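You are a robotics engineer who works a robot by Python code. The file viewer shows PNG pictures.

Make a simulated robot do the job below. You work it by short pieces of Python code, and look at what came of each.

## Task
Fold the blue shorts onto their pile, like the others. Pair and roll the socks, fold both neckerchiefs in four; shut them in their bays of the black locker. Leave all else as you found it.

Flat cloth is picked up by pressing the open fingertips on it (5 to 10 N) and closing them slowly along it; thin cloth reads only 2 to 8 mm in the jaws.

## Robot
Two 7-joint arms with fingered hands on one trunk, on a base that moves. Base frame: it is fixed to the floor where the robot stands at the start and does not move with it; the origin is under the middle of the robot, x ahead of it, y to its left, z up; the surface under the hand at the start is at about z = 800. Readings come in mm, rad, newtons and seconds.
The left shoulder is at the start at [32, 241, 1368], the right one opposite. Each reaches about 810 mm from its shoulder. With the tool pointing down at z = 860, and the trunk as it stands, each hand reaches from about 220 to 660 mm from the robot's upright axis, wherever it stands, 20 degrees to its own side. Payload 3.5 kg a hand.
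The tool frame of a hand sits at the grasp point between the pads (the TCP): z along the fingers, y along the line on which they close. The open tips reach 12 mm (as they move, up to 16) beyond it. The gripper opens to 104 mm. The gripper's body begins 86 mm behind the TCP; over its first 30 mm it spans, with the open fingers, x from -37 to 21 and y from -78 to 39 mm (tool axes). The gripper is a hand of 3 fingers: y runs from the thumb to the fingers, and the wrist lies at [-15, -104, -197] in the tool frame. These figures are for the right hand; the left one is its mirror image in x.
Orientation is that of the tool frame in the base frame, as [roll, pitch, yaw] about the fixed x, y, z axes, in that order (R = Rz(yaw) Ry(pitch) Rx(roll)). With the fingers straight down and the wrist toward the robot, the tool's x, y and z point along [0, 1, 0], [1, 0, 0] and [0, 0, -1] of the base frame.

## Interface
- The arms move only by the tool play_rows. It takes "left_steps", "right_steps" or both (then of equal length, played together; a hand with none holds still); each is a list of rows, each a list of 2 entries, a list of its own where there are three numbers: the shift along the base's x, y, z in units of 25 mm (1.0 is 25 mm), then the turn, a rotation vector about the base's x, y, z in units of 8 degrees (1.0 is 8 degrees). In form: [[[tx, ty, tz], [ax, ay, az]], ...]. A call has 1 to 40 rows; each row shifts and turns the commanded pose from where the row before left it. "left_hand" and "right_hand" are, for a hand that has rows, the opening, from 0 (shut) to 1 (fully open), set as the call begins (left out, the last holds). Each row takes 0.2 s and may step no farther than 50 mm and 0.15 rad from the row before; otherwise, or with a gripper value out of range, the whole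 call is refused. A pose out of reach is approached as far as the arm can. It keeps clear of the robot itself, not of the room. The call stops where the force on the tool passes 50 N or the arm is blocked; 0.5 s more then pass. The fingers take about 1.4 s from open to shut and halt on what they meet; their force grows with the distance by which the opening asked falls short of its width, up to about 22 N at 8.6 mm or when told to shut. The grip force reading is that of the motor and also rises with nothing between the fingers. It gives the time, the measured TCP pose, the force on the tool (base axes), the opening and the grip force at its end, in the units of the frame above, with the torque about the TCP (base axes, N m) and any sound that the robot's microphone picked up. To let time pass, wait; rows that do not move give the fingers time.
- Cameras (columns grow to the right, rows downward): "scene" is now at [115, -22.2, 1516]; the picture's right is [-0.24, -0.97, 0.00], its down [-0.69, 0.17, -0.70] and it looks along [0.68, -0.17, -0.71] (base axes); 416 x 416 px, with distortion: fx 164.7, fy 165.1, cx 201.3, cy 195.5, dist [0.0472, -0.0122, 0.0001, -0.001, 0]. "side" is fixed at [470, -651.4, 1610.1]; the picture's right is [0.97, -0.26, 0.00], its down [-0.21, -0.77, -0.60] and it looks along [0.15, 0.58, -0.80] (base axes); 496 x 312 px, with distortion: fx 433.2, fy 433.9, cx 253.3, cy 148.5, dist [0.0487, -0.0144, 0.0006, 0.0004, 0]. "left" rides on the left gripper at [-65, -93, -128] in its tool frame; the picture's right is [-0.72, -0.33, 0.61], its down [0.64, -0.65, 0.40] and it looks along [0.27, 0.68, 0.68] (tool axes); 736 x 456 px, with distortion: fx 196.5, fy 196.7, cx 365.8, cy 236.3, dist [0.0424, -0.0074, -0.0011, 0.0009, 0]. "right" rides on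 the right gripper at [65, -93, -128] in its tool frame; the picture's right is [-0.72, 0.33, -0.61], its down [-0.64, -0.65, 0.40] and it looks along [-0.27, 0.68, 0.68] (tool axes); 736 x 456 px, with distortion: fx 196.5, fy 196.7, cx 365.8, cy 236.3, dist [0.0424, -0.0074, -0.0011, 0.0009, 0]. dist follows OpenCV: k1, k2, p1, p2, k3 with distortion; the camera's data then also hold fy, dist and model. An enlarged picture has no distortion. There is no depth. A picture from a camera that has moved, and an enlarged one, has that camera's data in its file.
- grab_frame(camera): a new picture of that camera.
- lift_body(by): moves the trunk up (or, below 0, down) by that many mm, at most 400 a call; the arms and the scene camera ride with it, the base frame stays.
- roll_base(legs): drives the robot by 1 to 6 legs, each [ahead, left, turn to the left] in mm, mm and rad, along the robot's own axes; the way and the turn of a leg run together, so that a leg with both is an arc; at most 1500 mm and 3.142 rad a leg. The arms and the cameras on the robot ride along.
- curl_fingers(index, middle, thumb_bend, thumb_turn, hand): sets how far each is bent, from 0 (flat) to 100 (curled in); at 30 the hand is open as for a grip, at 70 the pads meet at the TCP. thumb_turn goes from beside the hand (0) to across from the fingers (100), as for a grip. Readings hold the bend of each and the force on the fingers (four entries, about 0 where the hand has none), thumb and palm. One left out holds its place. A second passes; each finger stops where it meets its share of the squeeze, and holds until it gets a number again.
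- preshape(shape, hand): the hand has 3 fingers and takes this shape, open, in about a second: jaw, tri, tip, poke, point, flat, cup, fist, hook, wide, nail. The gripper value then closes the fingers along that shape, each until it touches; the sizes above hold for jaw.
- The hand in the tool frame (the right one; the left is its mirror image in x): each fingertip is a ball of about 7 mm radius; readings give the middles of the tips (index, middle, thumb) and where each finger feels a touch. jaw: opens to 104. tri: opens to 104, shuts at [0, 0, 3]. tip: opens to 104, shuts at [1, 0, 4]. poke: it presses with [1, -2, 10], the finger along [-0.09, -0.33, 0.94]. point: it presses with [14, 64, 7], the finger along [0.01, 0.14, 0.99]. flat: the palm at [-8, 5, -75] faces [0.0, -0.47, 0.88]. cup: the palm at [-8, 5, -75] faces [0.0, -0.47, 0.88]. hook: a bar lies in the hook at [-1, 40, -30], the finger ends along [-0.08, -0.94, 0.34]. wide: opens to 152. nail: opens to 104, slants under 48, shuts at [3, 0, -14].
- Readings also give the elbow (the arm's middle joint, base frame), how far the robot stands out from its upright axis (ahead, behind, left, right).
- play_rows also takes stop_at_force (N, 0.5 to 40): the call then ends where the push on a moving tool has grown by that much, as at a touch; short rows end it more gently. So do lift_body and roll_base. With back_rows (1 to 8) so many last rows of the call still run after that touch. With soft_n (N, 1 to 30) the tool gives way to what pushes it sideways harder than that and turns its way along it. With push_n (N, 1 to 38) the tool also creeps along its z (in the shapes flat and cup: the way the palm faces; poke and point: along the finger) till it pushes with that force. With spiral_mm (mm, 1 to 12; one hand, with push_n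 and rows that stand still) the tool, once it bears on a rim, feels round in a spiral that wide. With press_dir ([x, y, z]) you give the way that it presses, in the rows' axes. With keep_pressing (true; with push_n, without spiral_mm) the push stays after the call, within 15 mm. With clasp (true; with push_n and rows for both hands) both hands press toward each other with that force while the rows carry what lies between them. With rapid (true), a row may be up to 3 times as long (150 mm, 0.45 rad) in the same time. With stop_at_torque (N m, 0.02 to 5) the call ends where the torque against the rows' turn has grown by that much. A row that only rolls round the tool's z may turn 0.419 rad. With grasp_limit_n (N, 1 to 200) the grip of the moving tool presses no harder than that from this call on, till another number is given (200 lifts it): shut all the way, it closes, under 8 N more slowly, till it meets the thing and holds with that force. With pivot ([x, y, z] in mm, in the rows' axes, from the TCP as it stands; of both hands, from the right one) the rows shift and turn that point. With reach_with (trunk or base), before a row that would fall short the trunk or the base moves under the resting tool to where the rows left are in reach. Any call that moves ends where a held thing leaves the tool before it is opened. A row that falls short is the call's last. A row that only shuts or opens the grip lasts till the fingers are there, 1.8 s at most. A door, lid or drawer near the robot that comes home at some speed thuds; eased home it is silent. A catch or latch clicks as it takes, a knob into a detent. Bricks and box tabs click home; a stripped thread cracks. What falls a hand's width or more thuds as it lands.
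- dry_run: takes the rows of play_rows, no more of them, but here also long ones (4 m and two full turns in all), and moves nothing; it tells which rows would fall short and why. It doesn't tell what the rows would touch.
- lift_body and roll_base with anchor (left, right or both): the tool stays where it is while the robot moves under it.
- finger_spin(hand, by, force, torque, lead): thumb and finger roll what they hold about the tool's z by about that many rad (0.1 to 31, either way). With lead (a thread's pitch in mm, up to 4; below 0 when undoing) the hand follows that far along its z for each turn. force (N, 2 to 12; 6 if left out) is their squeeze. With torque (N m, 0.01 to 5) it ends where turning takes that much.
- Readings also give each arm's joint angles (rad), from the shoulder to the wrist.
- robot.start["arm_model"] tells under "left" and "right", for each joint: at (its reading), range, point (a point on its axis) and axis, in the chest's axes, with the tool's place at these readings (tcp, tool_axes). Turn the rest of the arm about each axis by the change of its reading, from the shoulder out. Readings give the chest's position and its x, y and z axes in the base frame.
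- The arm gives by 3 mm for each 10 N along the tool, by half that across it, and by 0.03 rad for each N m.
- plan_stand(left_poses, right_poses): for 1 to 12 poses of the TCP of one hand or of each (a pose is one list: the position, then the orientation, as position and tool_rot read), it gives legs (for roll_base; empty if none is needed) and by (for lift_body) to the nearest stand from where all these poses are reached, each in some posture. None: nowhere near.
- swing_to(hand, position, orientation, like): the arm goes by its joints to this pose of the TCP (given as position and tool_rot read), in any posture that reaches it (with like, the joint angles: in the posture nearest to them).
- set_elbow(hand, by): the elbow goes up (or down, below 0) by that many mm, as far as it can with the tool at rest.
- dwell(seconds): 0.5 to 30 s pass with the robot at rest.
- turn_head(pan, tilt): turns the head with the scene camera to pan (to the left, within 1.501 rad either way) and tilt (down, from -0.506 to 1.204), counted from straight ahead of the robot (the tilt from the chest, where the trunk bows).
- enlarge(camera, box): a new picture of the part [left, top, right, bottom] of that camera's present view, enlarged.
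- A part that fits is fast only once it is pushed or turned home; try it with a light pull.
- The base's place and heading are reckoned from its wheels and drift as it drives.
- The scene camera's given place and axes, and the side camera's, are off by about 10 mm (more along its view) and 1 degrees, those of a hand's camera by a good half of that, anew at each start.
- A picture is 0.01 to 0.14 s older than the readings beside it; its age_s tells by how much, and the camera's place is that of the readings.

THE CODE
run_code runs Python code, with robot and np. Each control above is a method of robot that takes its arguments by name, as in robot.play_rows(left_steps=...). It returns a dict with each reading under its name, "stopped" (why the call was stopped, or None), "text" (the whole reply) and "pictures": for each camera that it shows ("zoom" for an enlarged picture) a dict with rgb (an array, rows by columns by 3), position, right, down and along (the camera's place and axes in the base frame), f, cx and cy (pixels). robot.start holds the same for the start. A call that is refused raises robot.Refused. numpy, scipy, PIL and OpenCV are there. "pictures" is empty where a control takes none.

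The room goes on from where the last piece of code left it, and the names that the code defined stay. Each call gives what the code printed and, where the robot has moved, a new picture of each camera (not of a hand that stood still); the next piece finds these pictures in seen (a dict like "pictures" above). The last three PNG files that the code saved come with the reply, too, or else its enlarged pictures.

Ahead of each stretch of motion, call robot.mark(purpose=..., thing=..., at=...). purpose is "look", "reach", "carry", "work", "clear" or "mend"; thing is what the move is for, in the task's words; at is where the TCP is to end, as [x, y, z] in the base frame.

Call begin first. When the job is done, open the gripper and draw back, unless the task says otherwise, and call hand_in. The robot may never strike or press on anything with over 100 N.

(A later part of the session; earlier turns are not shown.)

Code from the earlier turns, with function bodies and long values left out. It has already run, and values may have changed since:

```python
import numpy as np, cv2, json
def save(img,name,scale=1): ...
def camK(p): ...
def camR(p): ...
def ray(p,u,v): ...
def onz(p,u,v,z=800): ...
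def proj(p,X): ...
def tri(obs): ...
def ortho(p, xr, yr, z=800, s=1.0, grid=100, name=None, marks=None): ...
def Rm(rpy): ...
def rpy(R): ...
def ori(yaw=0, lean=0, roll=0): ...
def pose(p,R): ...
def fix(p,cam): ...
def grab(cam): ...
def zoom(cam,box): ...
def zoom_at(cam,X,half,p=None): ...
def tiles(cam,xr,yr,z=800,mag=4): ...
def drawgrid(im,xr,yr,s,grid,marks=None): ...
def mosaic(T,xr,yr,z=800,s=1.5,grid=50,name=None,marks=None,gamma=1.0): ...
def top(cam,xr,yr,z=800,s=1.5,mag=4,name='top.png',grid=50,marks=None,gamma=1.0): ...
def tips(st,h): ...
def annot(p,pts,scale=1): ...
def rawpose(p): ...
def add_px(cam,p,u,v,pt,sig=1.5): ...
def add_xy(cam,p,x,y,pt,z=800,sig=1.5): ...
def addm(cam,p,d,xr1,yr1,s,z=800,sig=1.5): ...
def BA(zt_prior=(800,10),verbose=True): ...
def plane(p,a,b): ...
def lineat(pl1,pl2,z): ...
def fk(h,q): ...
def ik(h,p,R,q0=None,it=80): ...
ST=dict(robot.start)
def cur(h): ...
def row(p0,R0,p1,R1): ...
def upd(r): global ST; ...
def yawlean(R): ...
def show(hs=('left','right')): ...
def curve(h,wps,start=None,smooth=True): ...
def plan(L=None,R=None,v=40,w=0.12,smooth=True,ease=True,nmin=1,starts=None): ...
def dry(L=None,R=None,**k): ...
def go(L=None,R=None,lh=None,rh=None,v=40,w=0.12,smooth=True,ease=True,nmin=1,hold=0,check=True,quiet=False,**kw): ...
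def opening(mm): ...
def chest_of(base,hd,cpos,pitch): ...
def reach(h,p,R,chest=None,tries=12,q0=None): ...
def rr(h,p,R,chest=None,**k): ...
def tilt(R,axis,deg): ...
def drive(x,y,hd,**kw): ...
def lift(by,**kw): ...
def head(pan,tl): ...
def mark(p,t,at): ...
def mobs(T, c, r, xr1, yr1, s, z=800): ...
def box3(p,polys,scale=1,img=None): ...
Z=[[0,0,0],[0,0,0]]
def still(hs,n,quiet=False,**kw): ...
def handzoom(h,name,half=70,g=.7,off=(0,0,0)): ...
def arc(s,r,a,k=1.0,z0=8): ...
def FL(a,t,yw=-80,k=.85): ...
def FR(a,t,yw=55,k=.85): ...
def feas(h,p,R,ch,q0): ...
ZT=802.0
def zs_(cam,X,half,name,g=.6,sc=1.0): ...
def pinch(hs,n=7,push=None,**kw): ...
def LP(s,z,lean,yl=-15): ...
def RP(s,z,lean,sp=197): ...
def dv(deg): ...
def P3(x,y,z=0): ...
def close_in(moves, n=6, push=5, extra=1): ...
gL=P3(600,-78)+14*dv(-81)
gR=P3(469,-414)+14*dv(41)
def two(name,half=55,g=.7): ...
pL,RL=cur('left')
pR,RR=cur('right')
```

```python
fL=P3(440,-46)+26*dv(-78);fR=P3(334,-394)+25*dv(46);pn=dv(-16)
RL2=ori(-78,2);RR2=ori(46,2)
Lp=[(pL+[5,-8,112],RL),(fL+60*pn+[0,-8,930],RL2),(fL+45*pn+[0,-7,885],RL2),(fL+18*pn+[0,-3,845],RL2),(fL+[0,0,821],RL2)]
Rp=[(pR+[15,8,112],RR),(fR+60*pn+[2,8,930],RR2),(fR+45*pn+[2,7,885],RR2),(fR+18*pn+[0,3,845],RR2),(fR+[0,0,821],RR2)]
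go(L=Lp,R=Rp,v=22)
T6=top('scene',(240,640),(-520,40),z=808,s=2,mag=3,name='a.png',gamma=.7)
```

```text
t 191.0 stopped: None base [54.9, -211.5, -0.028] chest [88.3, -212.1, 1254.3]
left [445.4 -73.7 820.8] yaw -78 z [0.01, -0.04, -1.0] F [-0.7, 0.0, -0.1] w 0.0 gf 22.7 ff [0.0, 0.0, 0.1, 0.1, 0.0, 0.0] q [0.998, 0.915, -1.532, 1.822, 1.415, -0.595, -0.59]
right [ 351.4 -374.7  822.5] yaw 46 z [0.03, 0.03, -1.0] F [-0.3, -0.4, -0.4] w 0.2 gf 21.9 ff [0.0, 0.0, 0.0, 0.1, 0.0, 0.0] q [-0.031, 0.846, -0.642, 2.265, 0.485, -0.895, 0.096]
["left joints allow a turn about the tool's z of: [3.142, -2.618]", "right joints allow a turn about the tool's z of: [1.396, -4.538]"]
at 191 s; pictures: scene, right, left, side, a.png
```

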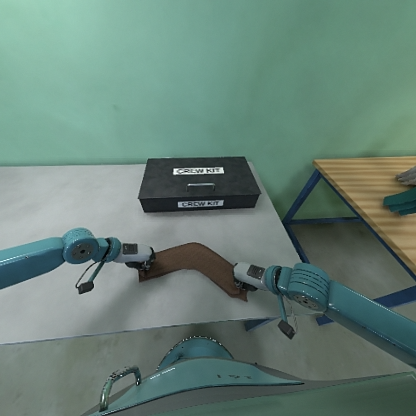

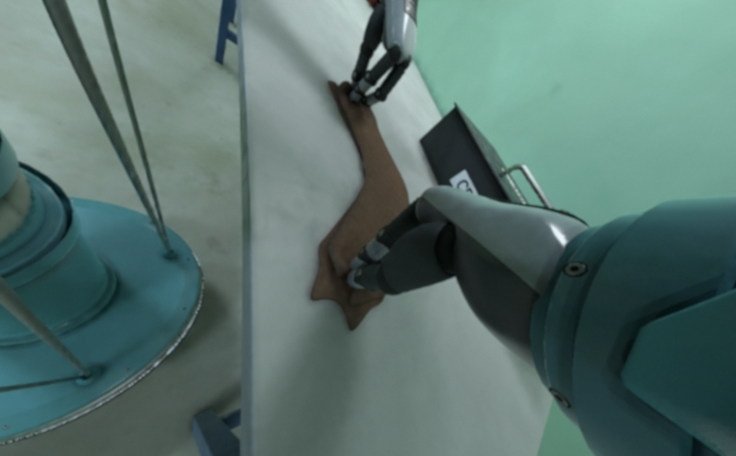

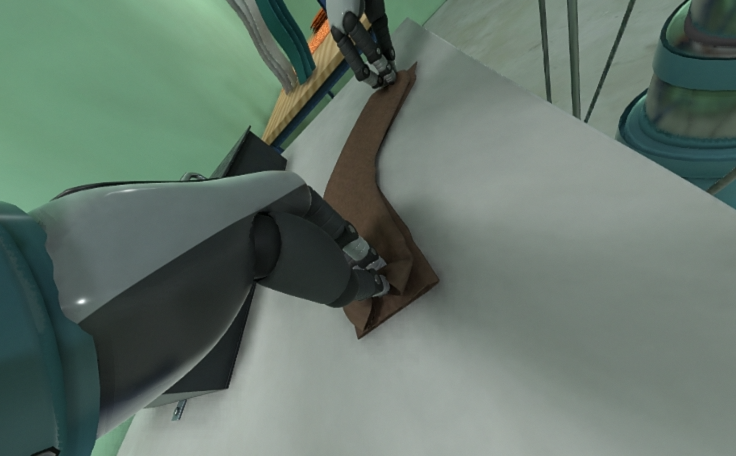

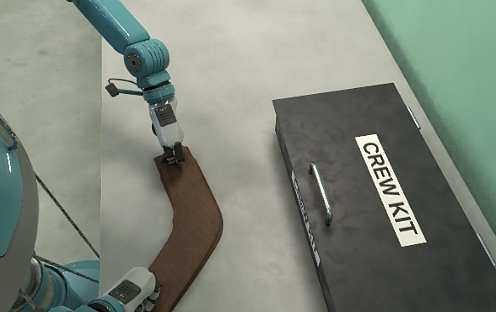

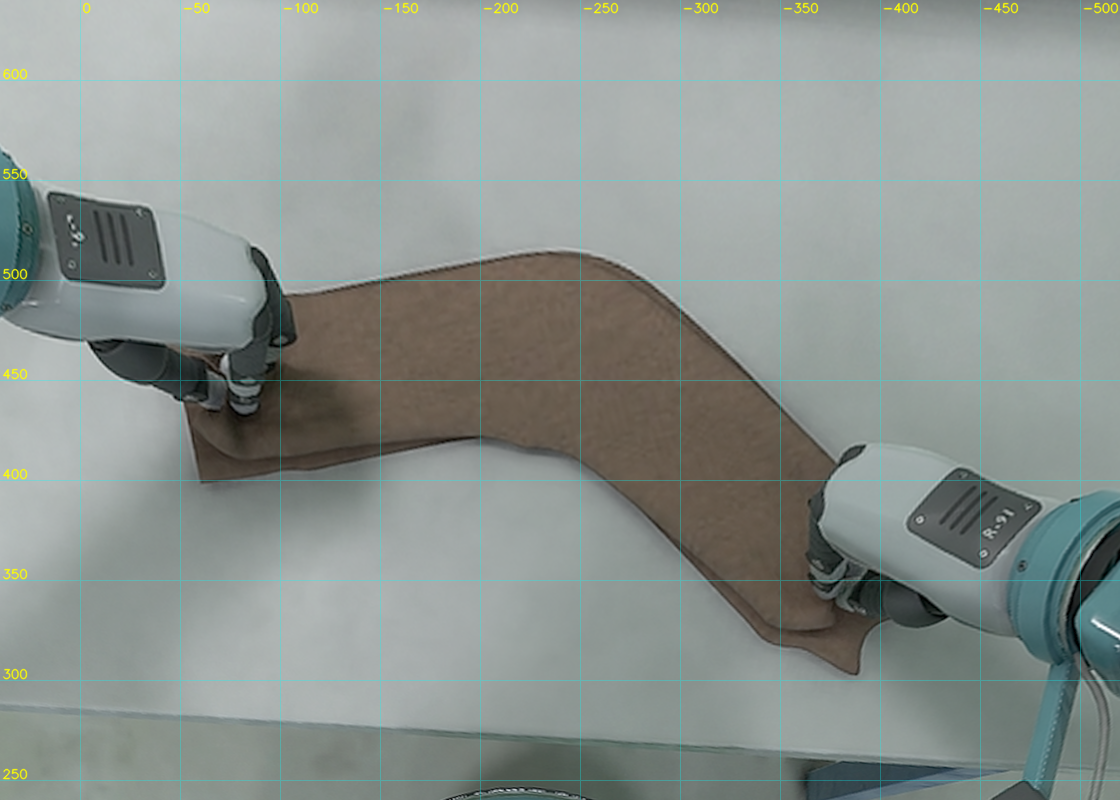

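```python
pL,RL=cur('left');pR,RR=cur('right')
mark('clear','socks',pL+[0,60,70])
go(L=[(pL-14*dv(-78)+[0,0,-2],RL)],R=[(pR-14*dv(46)+[0,0,-2],RR)],lh=opening(36),rh=opening(40),ease=False,nmin=4,quiet=True)
go(L=[(pL-18*dv(-78)+[0,0,20],RL),(pL+[10,70,60],RL)],R=[(pR-14*dv(46)+[0,0,6],RR),(pR-13*dv(46)+[0,0,10],RR)],v=25)
print(tips(ST,'right'))
z2=zs_('right',cur('right')[0]+[0,0,-15],60,'b.png',g=.6,sc=1.2)
z3=zs_('left',[440,-100,808],130,'c.png',g=.6,sc=1.2)
```

```text
t 193.9 stopped: None base [54.9, -211.5, -0.028] chest [88.4, -212.2, 1254.3]
left [453.7  -2.6 881.7] yaw -78 z [0.01, -0.04, -1.0] F [0.3, -0.3, -0.1] w 36.1 gf 0.0 ff [0.0, 0.0, 0.0, 0.0, 0.0, 0.1] q [1.052, 1.131, -1.429, 1.894, 1.693, -0.723, -0.827]
right [ 342.1 -385.3  832.8] yaw 46 z [0.03, 0.02, -1.0] F [0.1, 0.5, -0.2] w 39.2 gf 0.1 ff [0.0, 0.1, 0.0, 0.0, 0.0, 0.0] q [-0.068, 0.913, -0.607, 2.318, 0.506, -0.88, 0.117]
["left joints allow a turn about the tool's z of: [2.967, -2.967]", "right joints allow a turn about the tool's z of: [1.396, -4.538]"]
[[ 357.5 -361.6  829.7]
 [ 368.4 -372.6  829.9]
 [ 322.4 -405.2  829.3]]
at 194 s; pictures: scene, right, left, side, b.png, c.png
```

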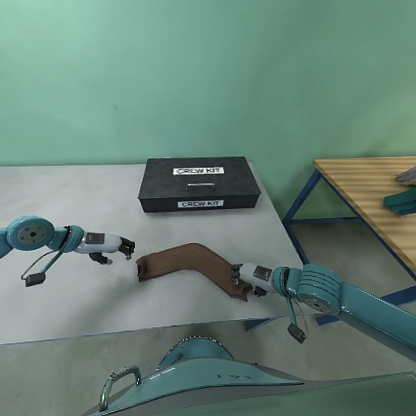

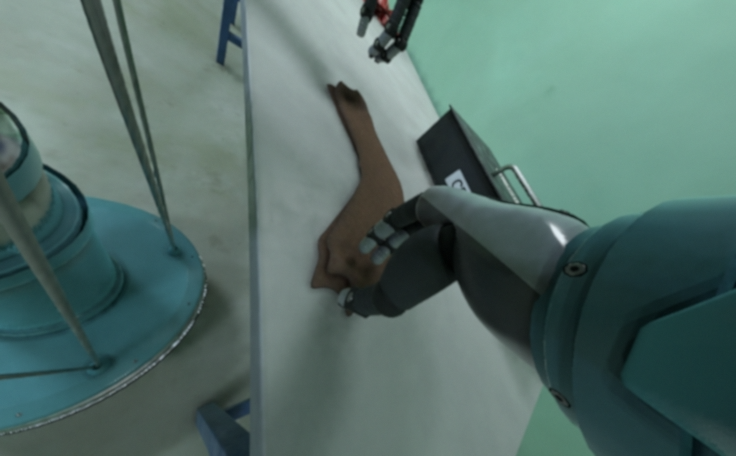

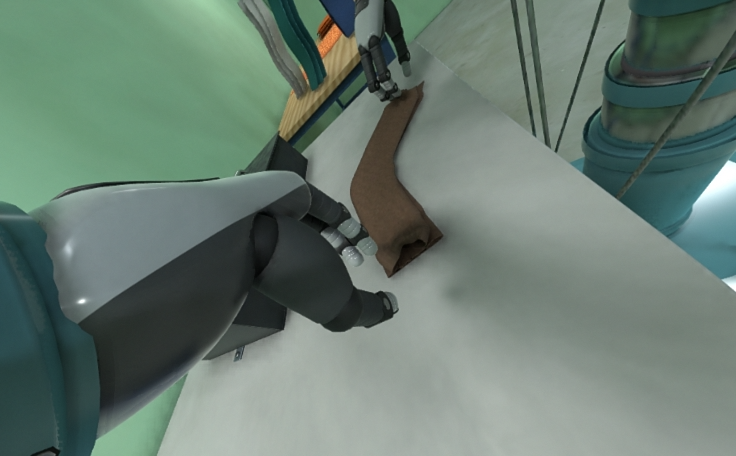

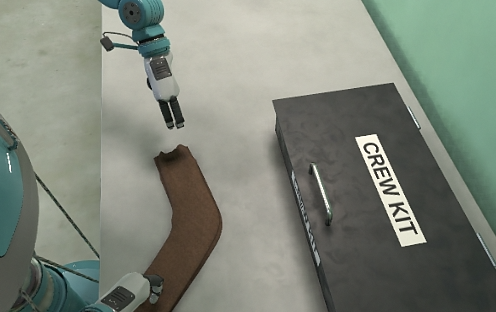

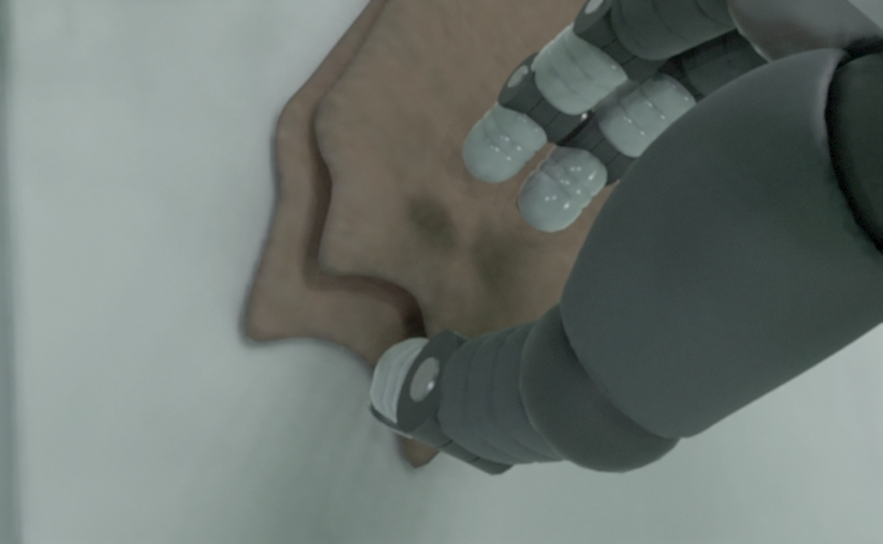

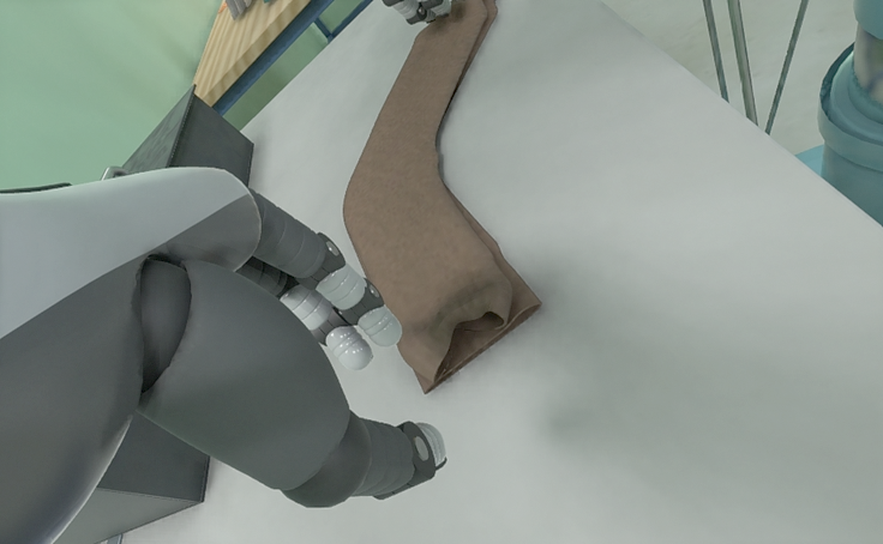

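```python
T0=P3(334,-394);d=dv(46)
def S(s,z,lean,o=None,yw=46): return ((T0 if o is None else o)+s*dv(yw)+[0,0,z],ori(yw,lean))
mark('work','socks',S(16,815,4)[0])
go(R=[S(17,822,4),S(17,816.5,4)],rh=opening(38),v=10,ease=False,quiet=True)
still(['right'],3,push_n=6);print(tips(ST,'right'))
close_in({'right':12*d},n=6,push=6)
z2=zs_('right',cur('right')[0],60,'b.png',g=.6,sc=1.1)
dry(R=[S(32,835,0),S(55,852,-22),S(82,845,-42),S(98,830,-50)],v=14,w=.1)
```

```text
t 195.6 stopped: None base [54.9, -211.5, -0.028] chest [88.0, -212.0, 1254.4]
right [ 346.6 -381.3  814.7] yaw 46 z [0.05, 0.05, -1.0] F [-1.5, -1.2, 7.6] w 38.2 gf 0.1 ff [0.1, 0.0, 0.0, 0.0, 6.6, 0.0] q [-0.079, 0.89, -0.628, 2.241, 0.497, -0.78, 0.075]
["right joints allow a turn about the tool's z of: [1.222, -4.538]"]
[[ 360.  -359.   813.4]
 [ 373.  -370.3  812.9]
 [ 326.9 -400.6  809.4]]
t 198.2 stopped: None base [54.9, -211.5, -0.028] chest [88.1, -212.1, 1254.3]
right [ 356.3 -372.2  815.5] yaw 46 z [0.05, 0.05, -1.0] F [-0.1, -1.2, 4.6] w 0.0 gf 22.2 ff [0.0, 0.0, 0.1, 0.1, 0.1, 0.0] q [-0.044, 0.852, -0.644, 2.227, 0.494, -0.806, 0.07]
["right joints allow a turn about the tool's z of: [1.222, -4.538]"]
12 rows: every row is in reach
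at 199 s; pictures: scene, right, side, b.png
```

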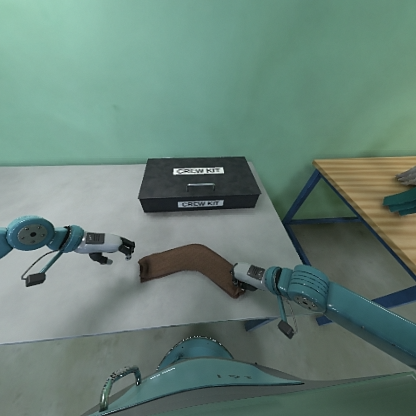

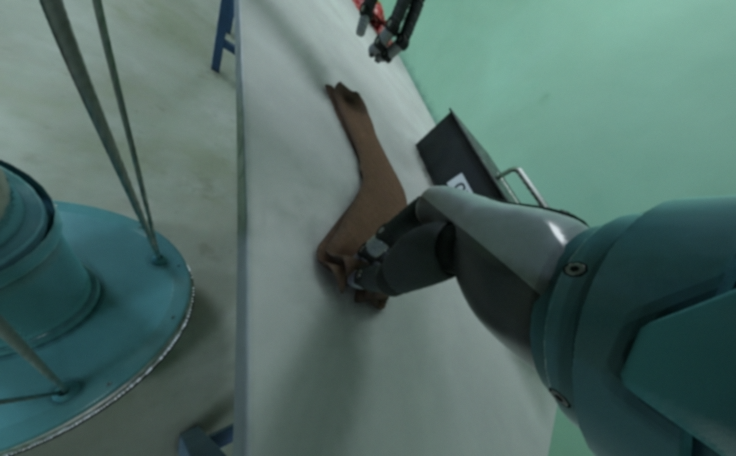

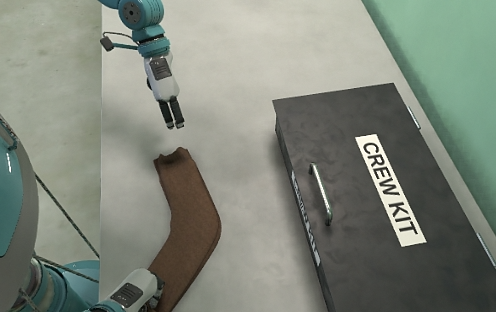

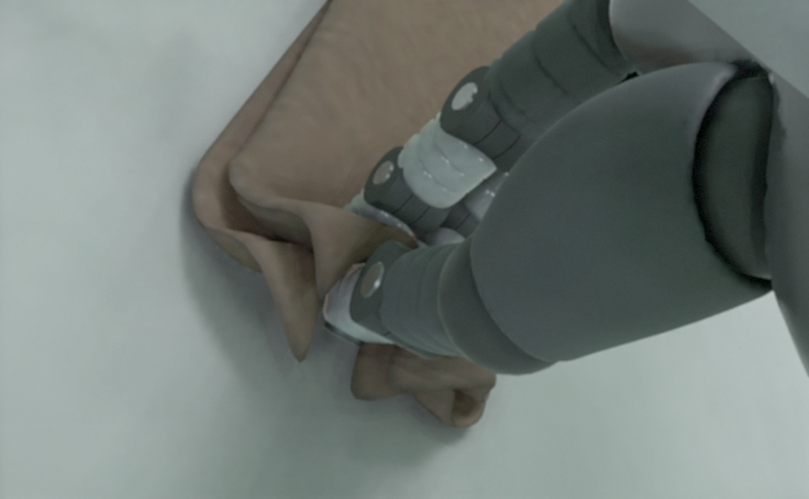

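```python
mark('work','socks',S(105,830,-50)[0])
go(R=[S(33,835,0),S(56,856,-22),S(86,849,-42),S(105,831,-50)],v=14,w=.1)
z2=zs_('right',cur('right')[0]+[0,0,-10],75,'b.png',g=.6,sc=1.1)
z3=zs_('scene',cur('right')[0],35,'c.png',g=.6,sc=1.6)
```

```text
t 202.2 stopped: None base [54.9, -211.5, -0.028] chest [88.1, -212.2, 1254.4]
right [ 404.9 -317.2  827.8] yaw 46 z [-0.54, -0.55, -0.64] F [0.8, -0.8, -1.0] w 0.0 gf 22.1 ff [0.1, 0.0, 0.1, 0.0, 0.1, 0.1] q [0.831, 0.211, -1.145, 1.471, 0.798, -1.859, 0.234]
["right joints allow a turn about the tool's z of: [1.745, -1.222]"]
at 202 s; pictures: scene, right, side, b.png, c.png
```

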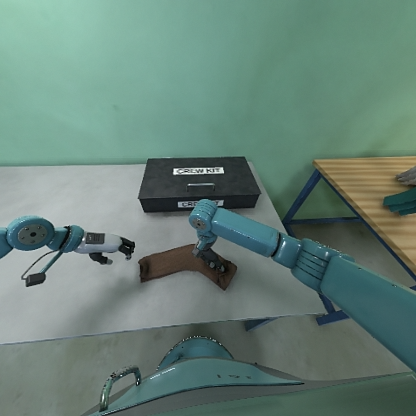

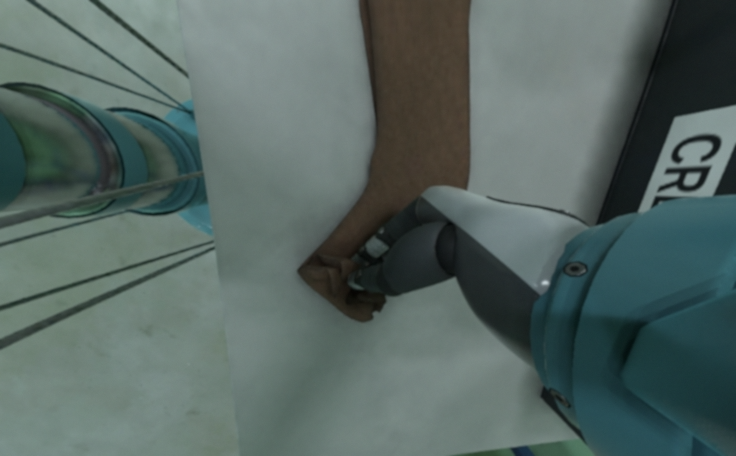

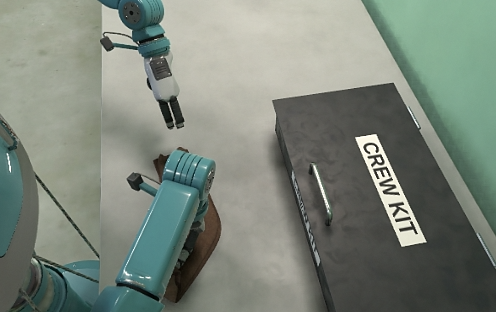

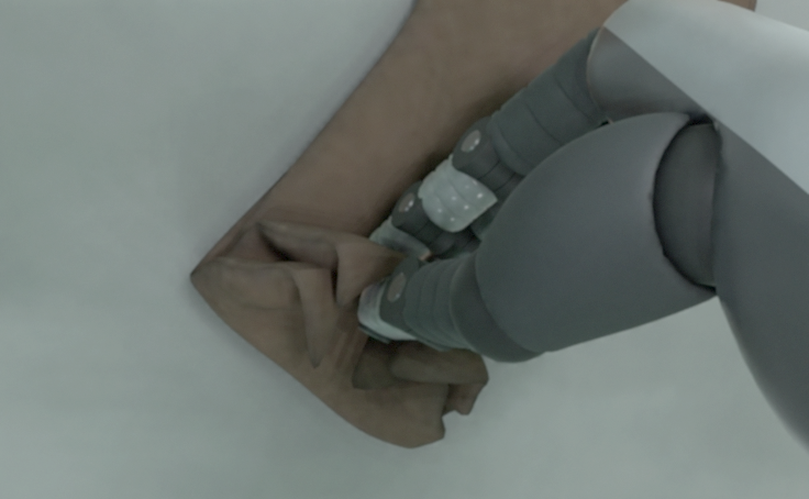

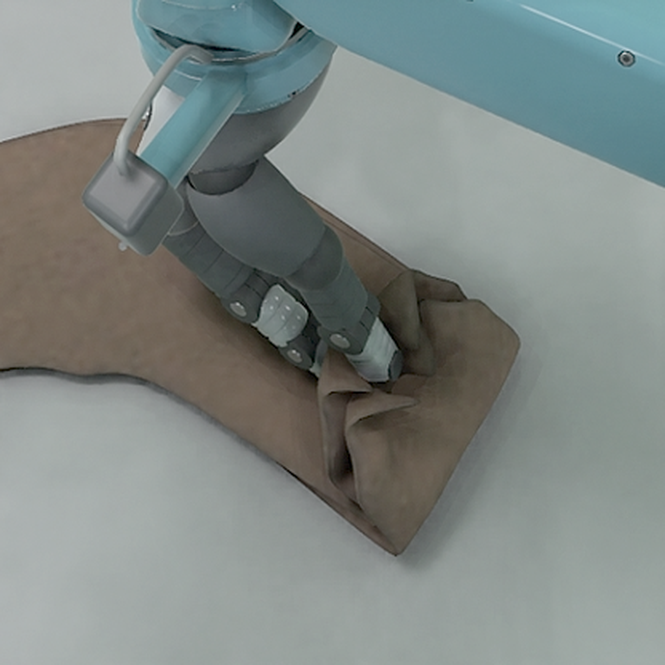

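```python
mark('work','socks',S(70,860,15)[0])
go(R=[S(116,833,-40),S(142,829,-22)],rh=opening(14),v=12,w=.1,quiet=True)
go(R=[S(140,850,-12),S(100,868,5),S(72,860,18)],rh=opening(36),v=22,w=.12)
T6=top('scene',(300,560),(-440,-150),z=812,s=3,mag=4,name='a.png',gamma=.6,grid=20)
z2=zs_('right',S(85,812,0)[0],75,'b.png',g=.6,sc=1.1)
z3=zs_('left',S(85,812,0)[0],30,'c.png',g=.6,sc=1.1)
```

```text
t 206.0 stopped: None base [54.9, -211.5, -0.028] chest [88.2, -212.3, 1254.4]
right [ 382.9 -341.9  858.9] yaw 46 z [0.22, 0.23, -0.95] F [-0.2, -0.2, 0.0] w 35.8 gf 0.2 ff [0.0, 0.0, 0.0, 0.0, 0.0, 0.1] q [0.093, 0.949, -0.812, 2.264, 0.305, -0.553, 0.354]
["right joints allow a turn about the tool's z of: [1.222, -4.712]"]
at 206 s; pictures: scene, right, side, a.png, b.png, c.png
```

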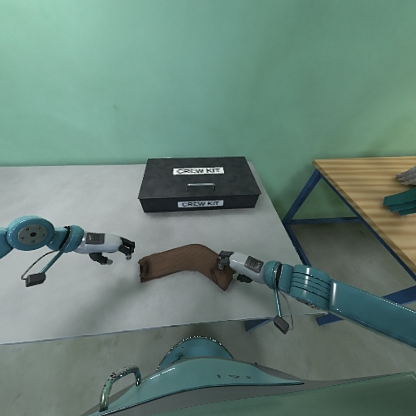

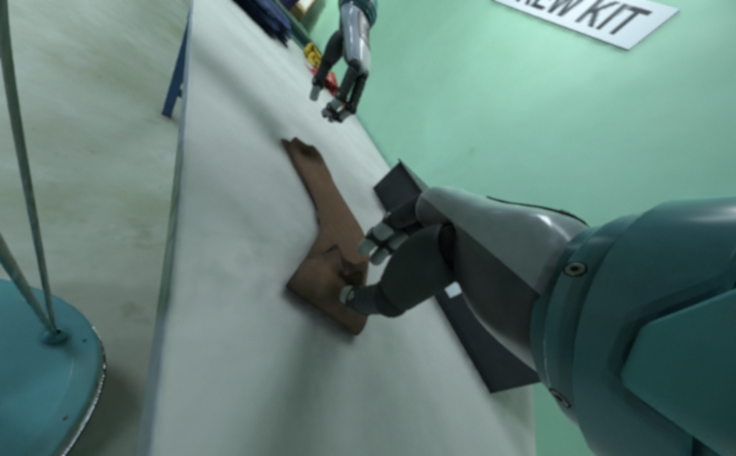

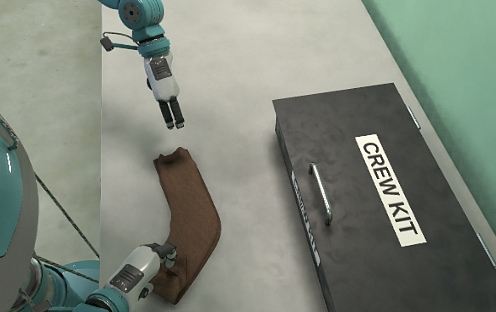

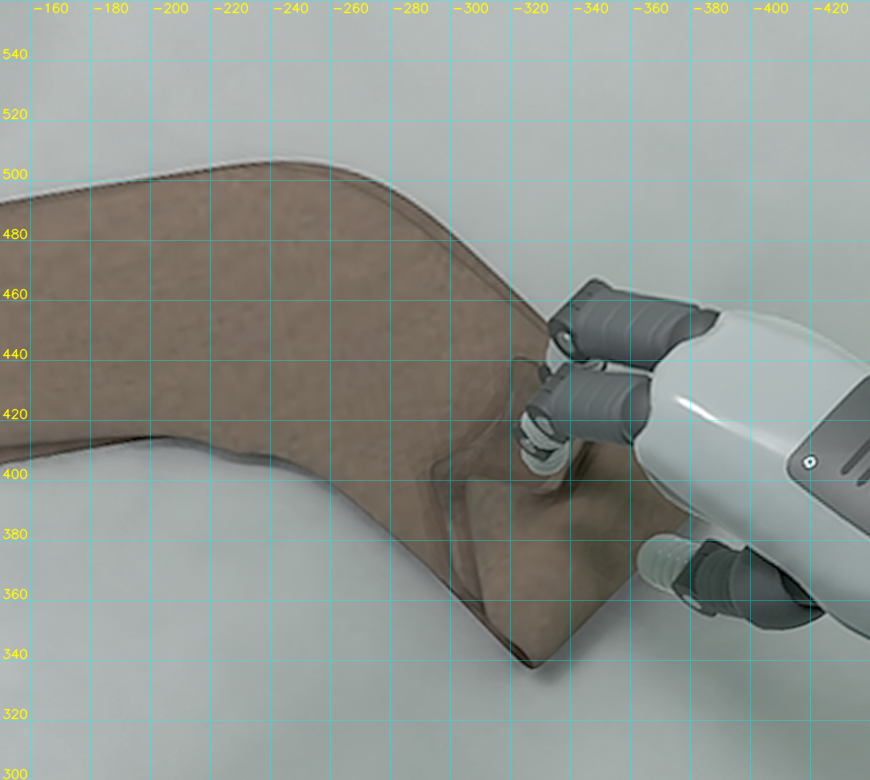

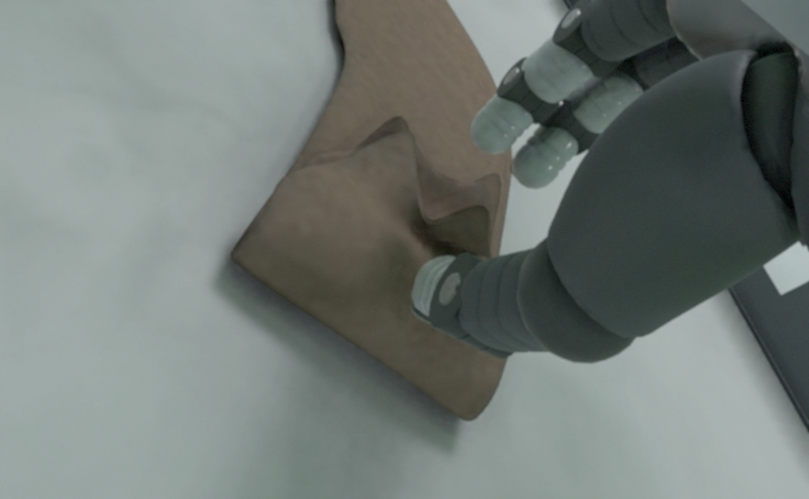

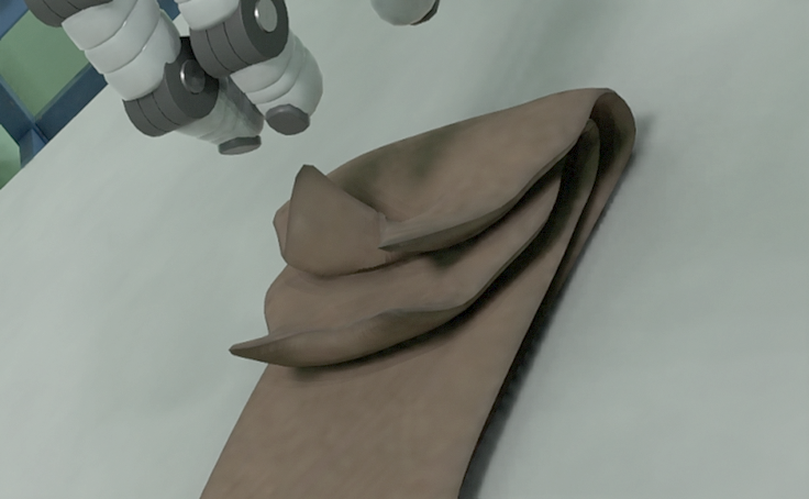

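```python
mark('work','socks',S(152,836,-50)[0])
go(R=[S(60,838,15),S(61,820.5,15)],rh=opening(27),v=14,quiet=True)
still(['right'],3,push_n=4);print(tips(ST,'right'))
z2=zs_('right',cur('right')[0],60,'a.png',g=.6,sc=1.0)
close_in({'right':6*d},n=4,push=4)
z2=zs_('right',cur('right')[0],60,'b.png',g=.6,sc=1.0)
z3=zs_('left',S(85,812,0)[0],30,'c.png',g=.6,sc=1.0)
```

```text
t 208.4 stopped: None base [54.9, -211.5, -0.028] chest [88.2, -212.2, 1254.4]
right [ 378.2 -348.4  818.5] yaw 46 z [0.18, 0.19, -0.97] F [-0.5, -0.3, 2.2] w 26.8 gf 0.0 ff [0.1, 0.1, 0.1, 0.0, 0.9, 0.1] q [0.093, 0.918, -0.855, 2.152, 0.307, -0.517, 0.316]
["right joints allow a turn about the tool's z of: [1.396, -0.698]"]
[[ 389.1 -328.6  820. ]
 [ 401.  -340.2  819.8]
 [ 364.1 -363.1  810.7]]
t 210.6 stopped: None base [54.9, -211.5, -0.028] chest [88.1, -212.1, 1254.4]
right [ 382.5 -342.8  817.6] yaw 46 z [0.18, 0.18, -0.97] F [-1.8, -0.4, 3.5] w 0.3 gf 22.2 ff [0.0, 0.1, 0.0, 0.1, 0.1, 0.0] q [0.11, 0.897, -0.864, 2.143, 0.311, -0.531, 0.309]
["right joints allow a turn about the tool's z of: [1.396, -0.698]"]
at 211 s; pictures: scene, right, side, a.png, b.png, c.png
```

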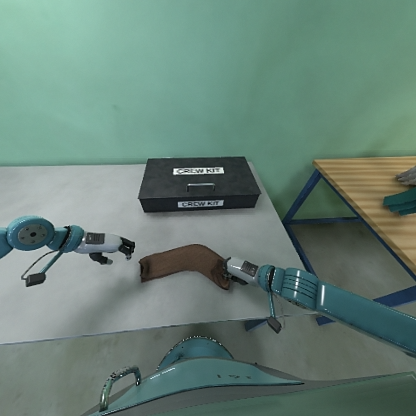

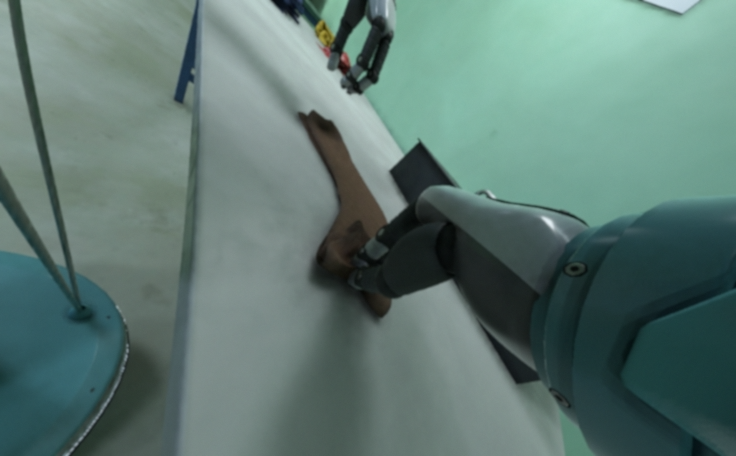

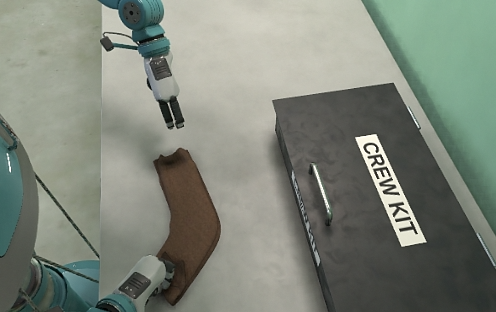

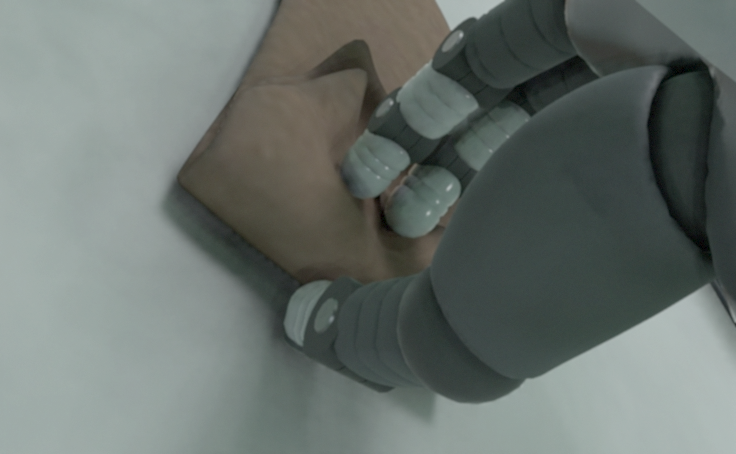

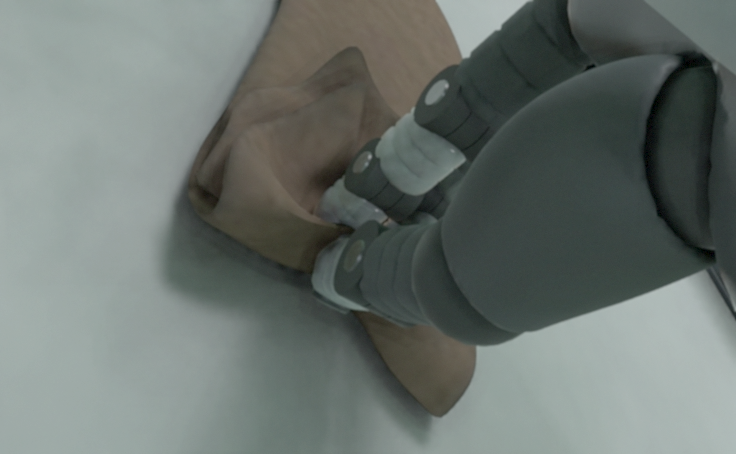

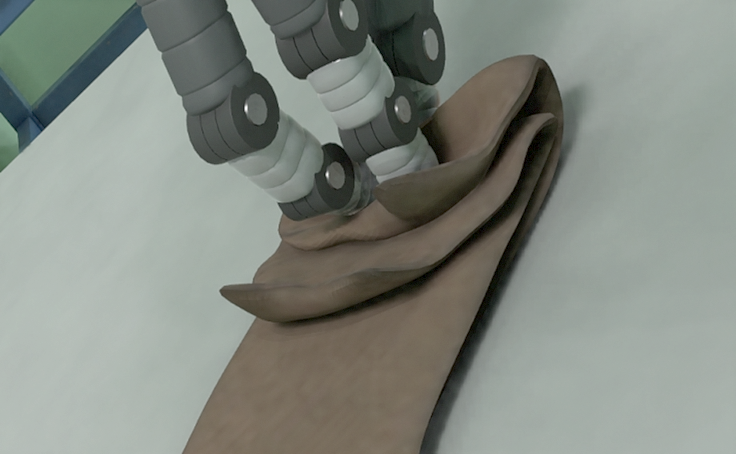

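```python
go(R=[S(72,836,8),S(88,856,-10),S(112,863,-28)],v=13,w=.1)
z3=zs_('left',S(105,825,0)[0],32,'a.png',g=.6,sc=1.0)
go(R=[S(136,854,-42),S(150,838,-50)],v=13,w=.1)
z2=zs_('right',cur('right')[0]+[0,0,-10],70,'b.png',g=.6,sc=1.0)
z3=zs_('scene',cur('right')[0],32,'c.png',g=.6,sc=1.6)
```

```text
t 212.9 stopped: None base [54.9, -211.5, -0.028] chest [88.5, -212.1, 1254.4]
right [ 412.1 -315.   863.6] yaw 46 z [-0.33, -0.33, -0.88] F [0.2, -0.6, 0.6] w 0.3 gf 22.1 ff [0.0, 0.1, 0.1, 0.0, 0.0, 0.1] q [0.742, 0.431, -1.038, 1.904, 0.752, -1.679, 0.298]
["right joints allow a turn about the tool's z of: [2.793, -2.269]"]
t 214.6 stopped: None base [54.9, -211.5, -0.028] chest [88.8, -213.2, 1255.7]
right [ 436.4 -285.2  838.9] yaw 46 z [-0.53, -0.56, -0.64] F [0.1, 0.4, 0.2] w 0.3 gf 22.1 ff [0.0, 0.1, 0.1, 0.0, 0.0, 0.0] q [0.991, 0.096, -1.271, 1.248, 0.92, -1.766, 0.234]
["right joints allow a turn about the tool's z of: [1.571, -0.873]"]
at 215 s; pictures: scene, right, side, a.png, b.png, c.png
```

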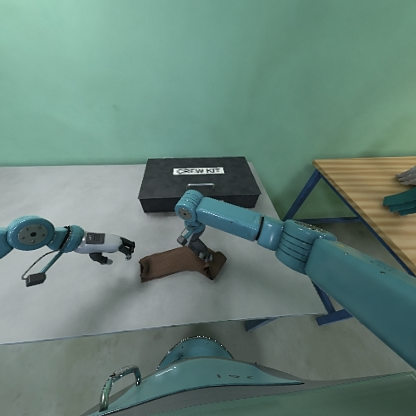

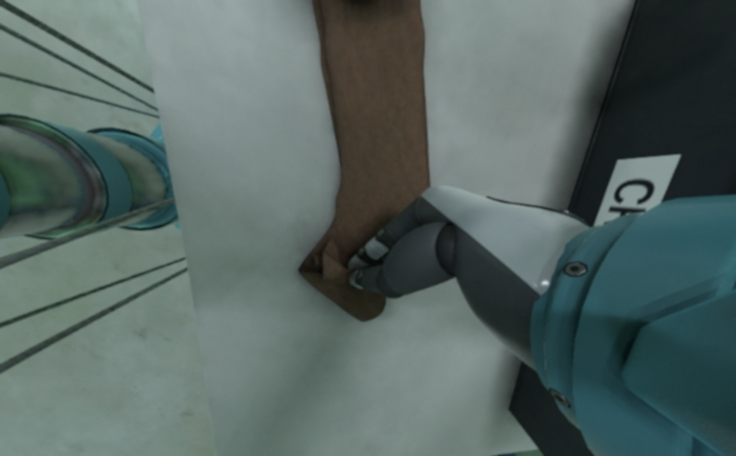

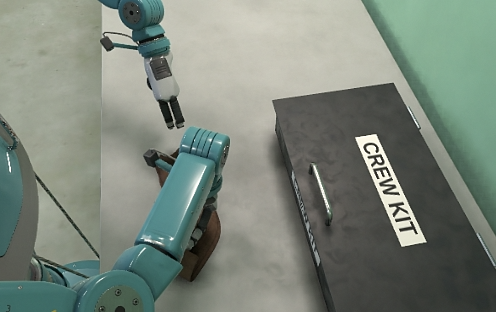

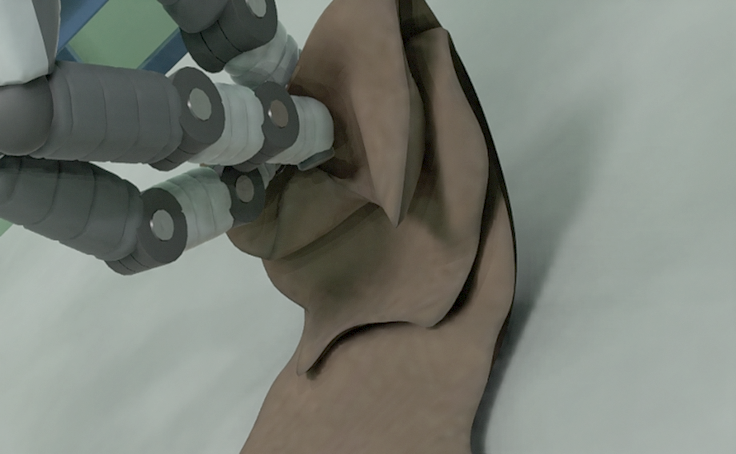

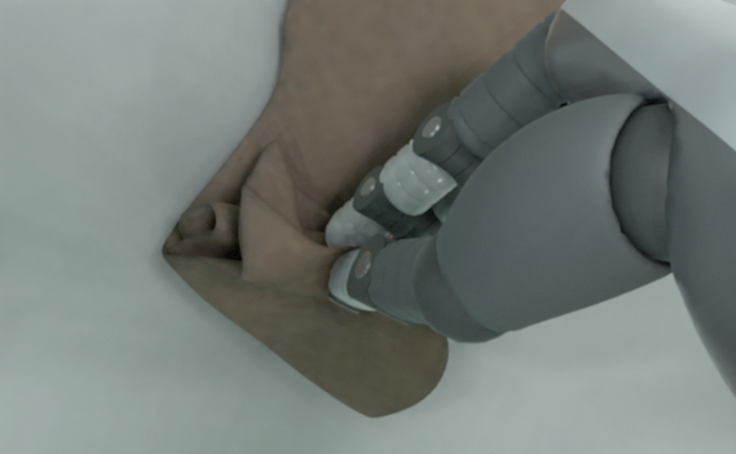

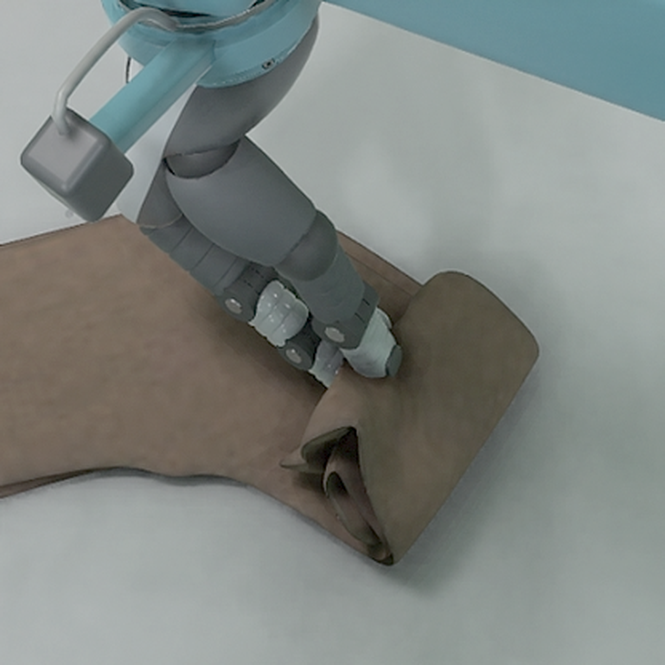

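```python
mark('work','socks',S(120,872,15)[0])
go(R=[S(158,838,-44),S(172,838,-30)],rh=opening(14),v=10,w=.1,quiet=True)
go(R=[S(172,858,-18),S(140,878,2,yw=48),(T0+115*d+[4,-4,872],ori(58,15))],rh=opening(36),v=22,w=.12)
T6=top('scene',(320,560),(-400,-120),z=818,s=3,mag=4,name='a.png',gamma=.6,grid=20)
z2=zs_('right',S(130,812,0)[0],75,'b.png',g=.6,sc=1.1)
z3=zs_('left',S(135,812,0)[0],36,'c.png',g=.6,sc=1.1)
```

```text
t 218.5 stopped: None base [54.9, -211.5, -0.028] chest [89.0, -213.1, 1255.6]
right [ 419.8 -316.4  872.2] yaw 58 z [0.14, 0.22, -0.97] F [0.1, 1.1, 0.4] w 35.0 gf 0.0 ff [0.0, 0.1, 0.1, 0.0, 0.1, 0.0] q [0.55, 0.932, -1.101, 2.135, 0.742, -0.576, 0.087]
["right joints allow a turn about the tool's z of: [1.92, -4.538]"]
at 218 s; pictures: scene, right, side, a.png, b.png, c.png
```

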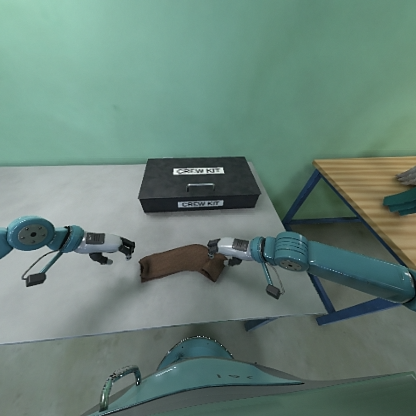

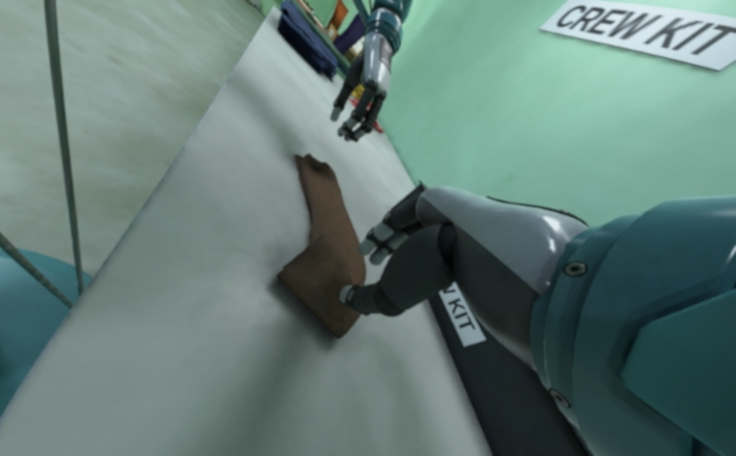

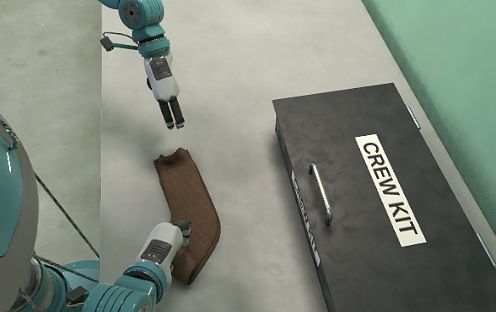

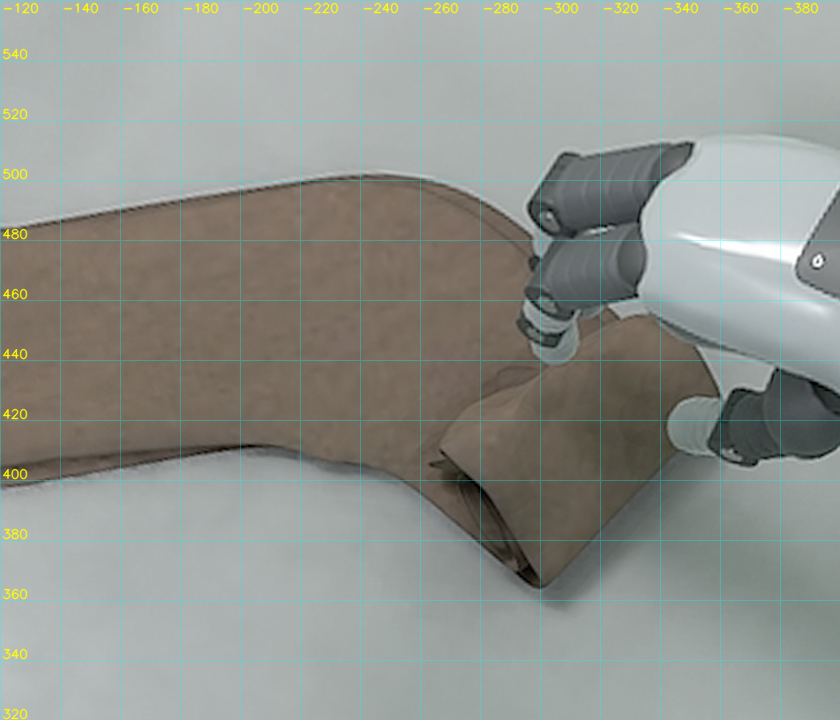

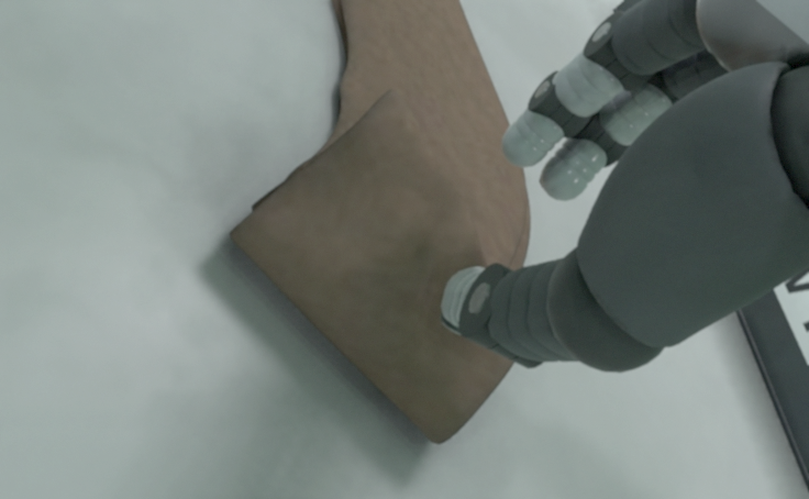

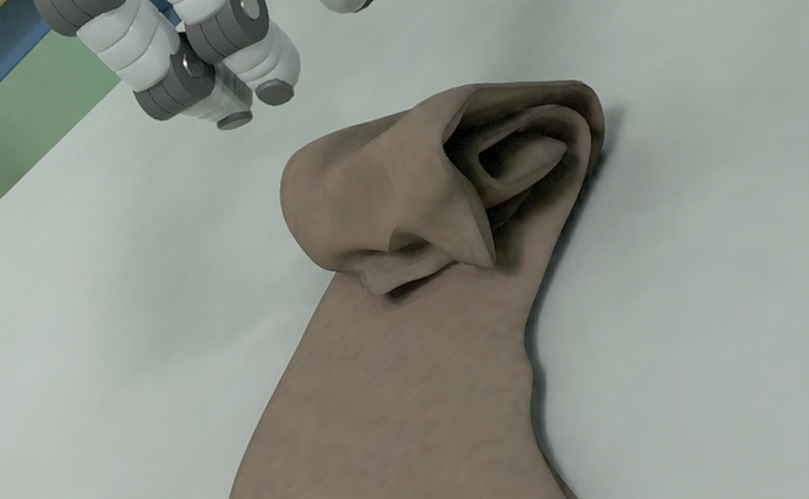

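```python
def grip_roll(rear,yw,op=30,lean=25,fwd=7,zh=860):
    c=(op+14)/2;a=np.radians(lean)
    s=-10+c*np.cos(a)-4*np.sin(a);z=ZT+7+c*np.sin(a)+4*np.cos(a)
    R=ori(yw,lean)
    go(R=[(rear+(s-4)*dv(yw)+[0,0,zh],R),(rear+(s-1)*dv(yw)+[0,0,z+2.5],R)],rh=opening(op),v=16,quiet=True)
    still(['right'],3,push_n=4,quiet=True);print(tips(ST,'right'),ST['right_ft_force'],ST['right_finger forces'])
    close_in({'right':fwd*dv(yw)},n=4,push=4)
rear=P3(398,-326)
mark('work','socks',[452,-255,838])
grip_roll(rear,48,zh=855)
z2=zs_('right',cur('right')[0],60,'b.png',g=.6,sc=1.0)
z3=zs_('left',cur('right')[0],36,'c.png',g=.6,sc=1.0)
```

```text
[[ 412.3 -298.6  826.4]
 [ 424.7 -310.2  825.7]
 [ 390.1 -333.4  808.7]] [-0.9, -1.0, 3.5] [0.1, 0.0, 0.1, 0.0, 1.8, 0.0]
t 223.2 stopped: None base [54.9, -211.5, -0.028] chest [88.7, -213.1, 1255.6]
right [ 409.2 -313.3  819.9] yaw 48 z [0.28, 0.32, -0.91] F [1.7, 0.1, 4.7] w 0.1 gf 22.1 ff [0.0, 0.1, 0.0, 0.0, 0.0, 0.0] q [0.155, 0.826, -0.906, 2.012, 0.298, -0.295, 0.265]
["right joints allow a turn about the tool's z of: [1.047, -4.712]"]
at 223 s; pictures: scene, right, side, b.png, c.png
```

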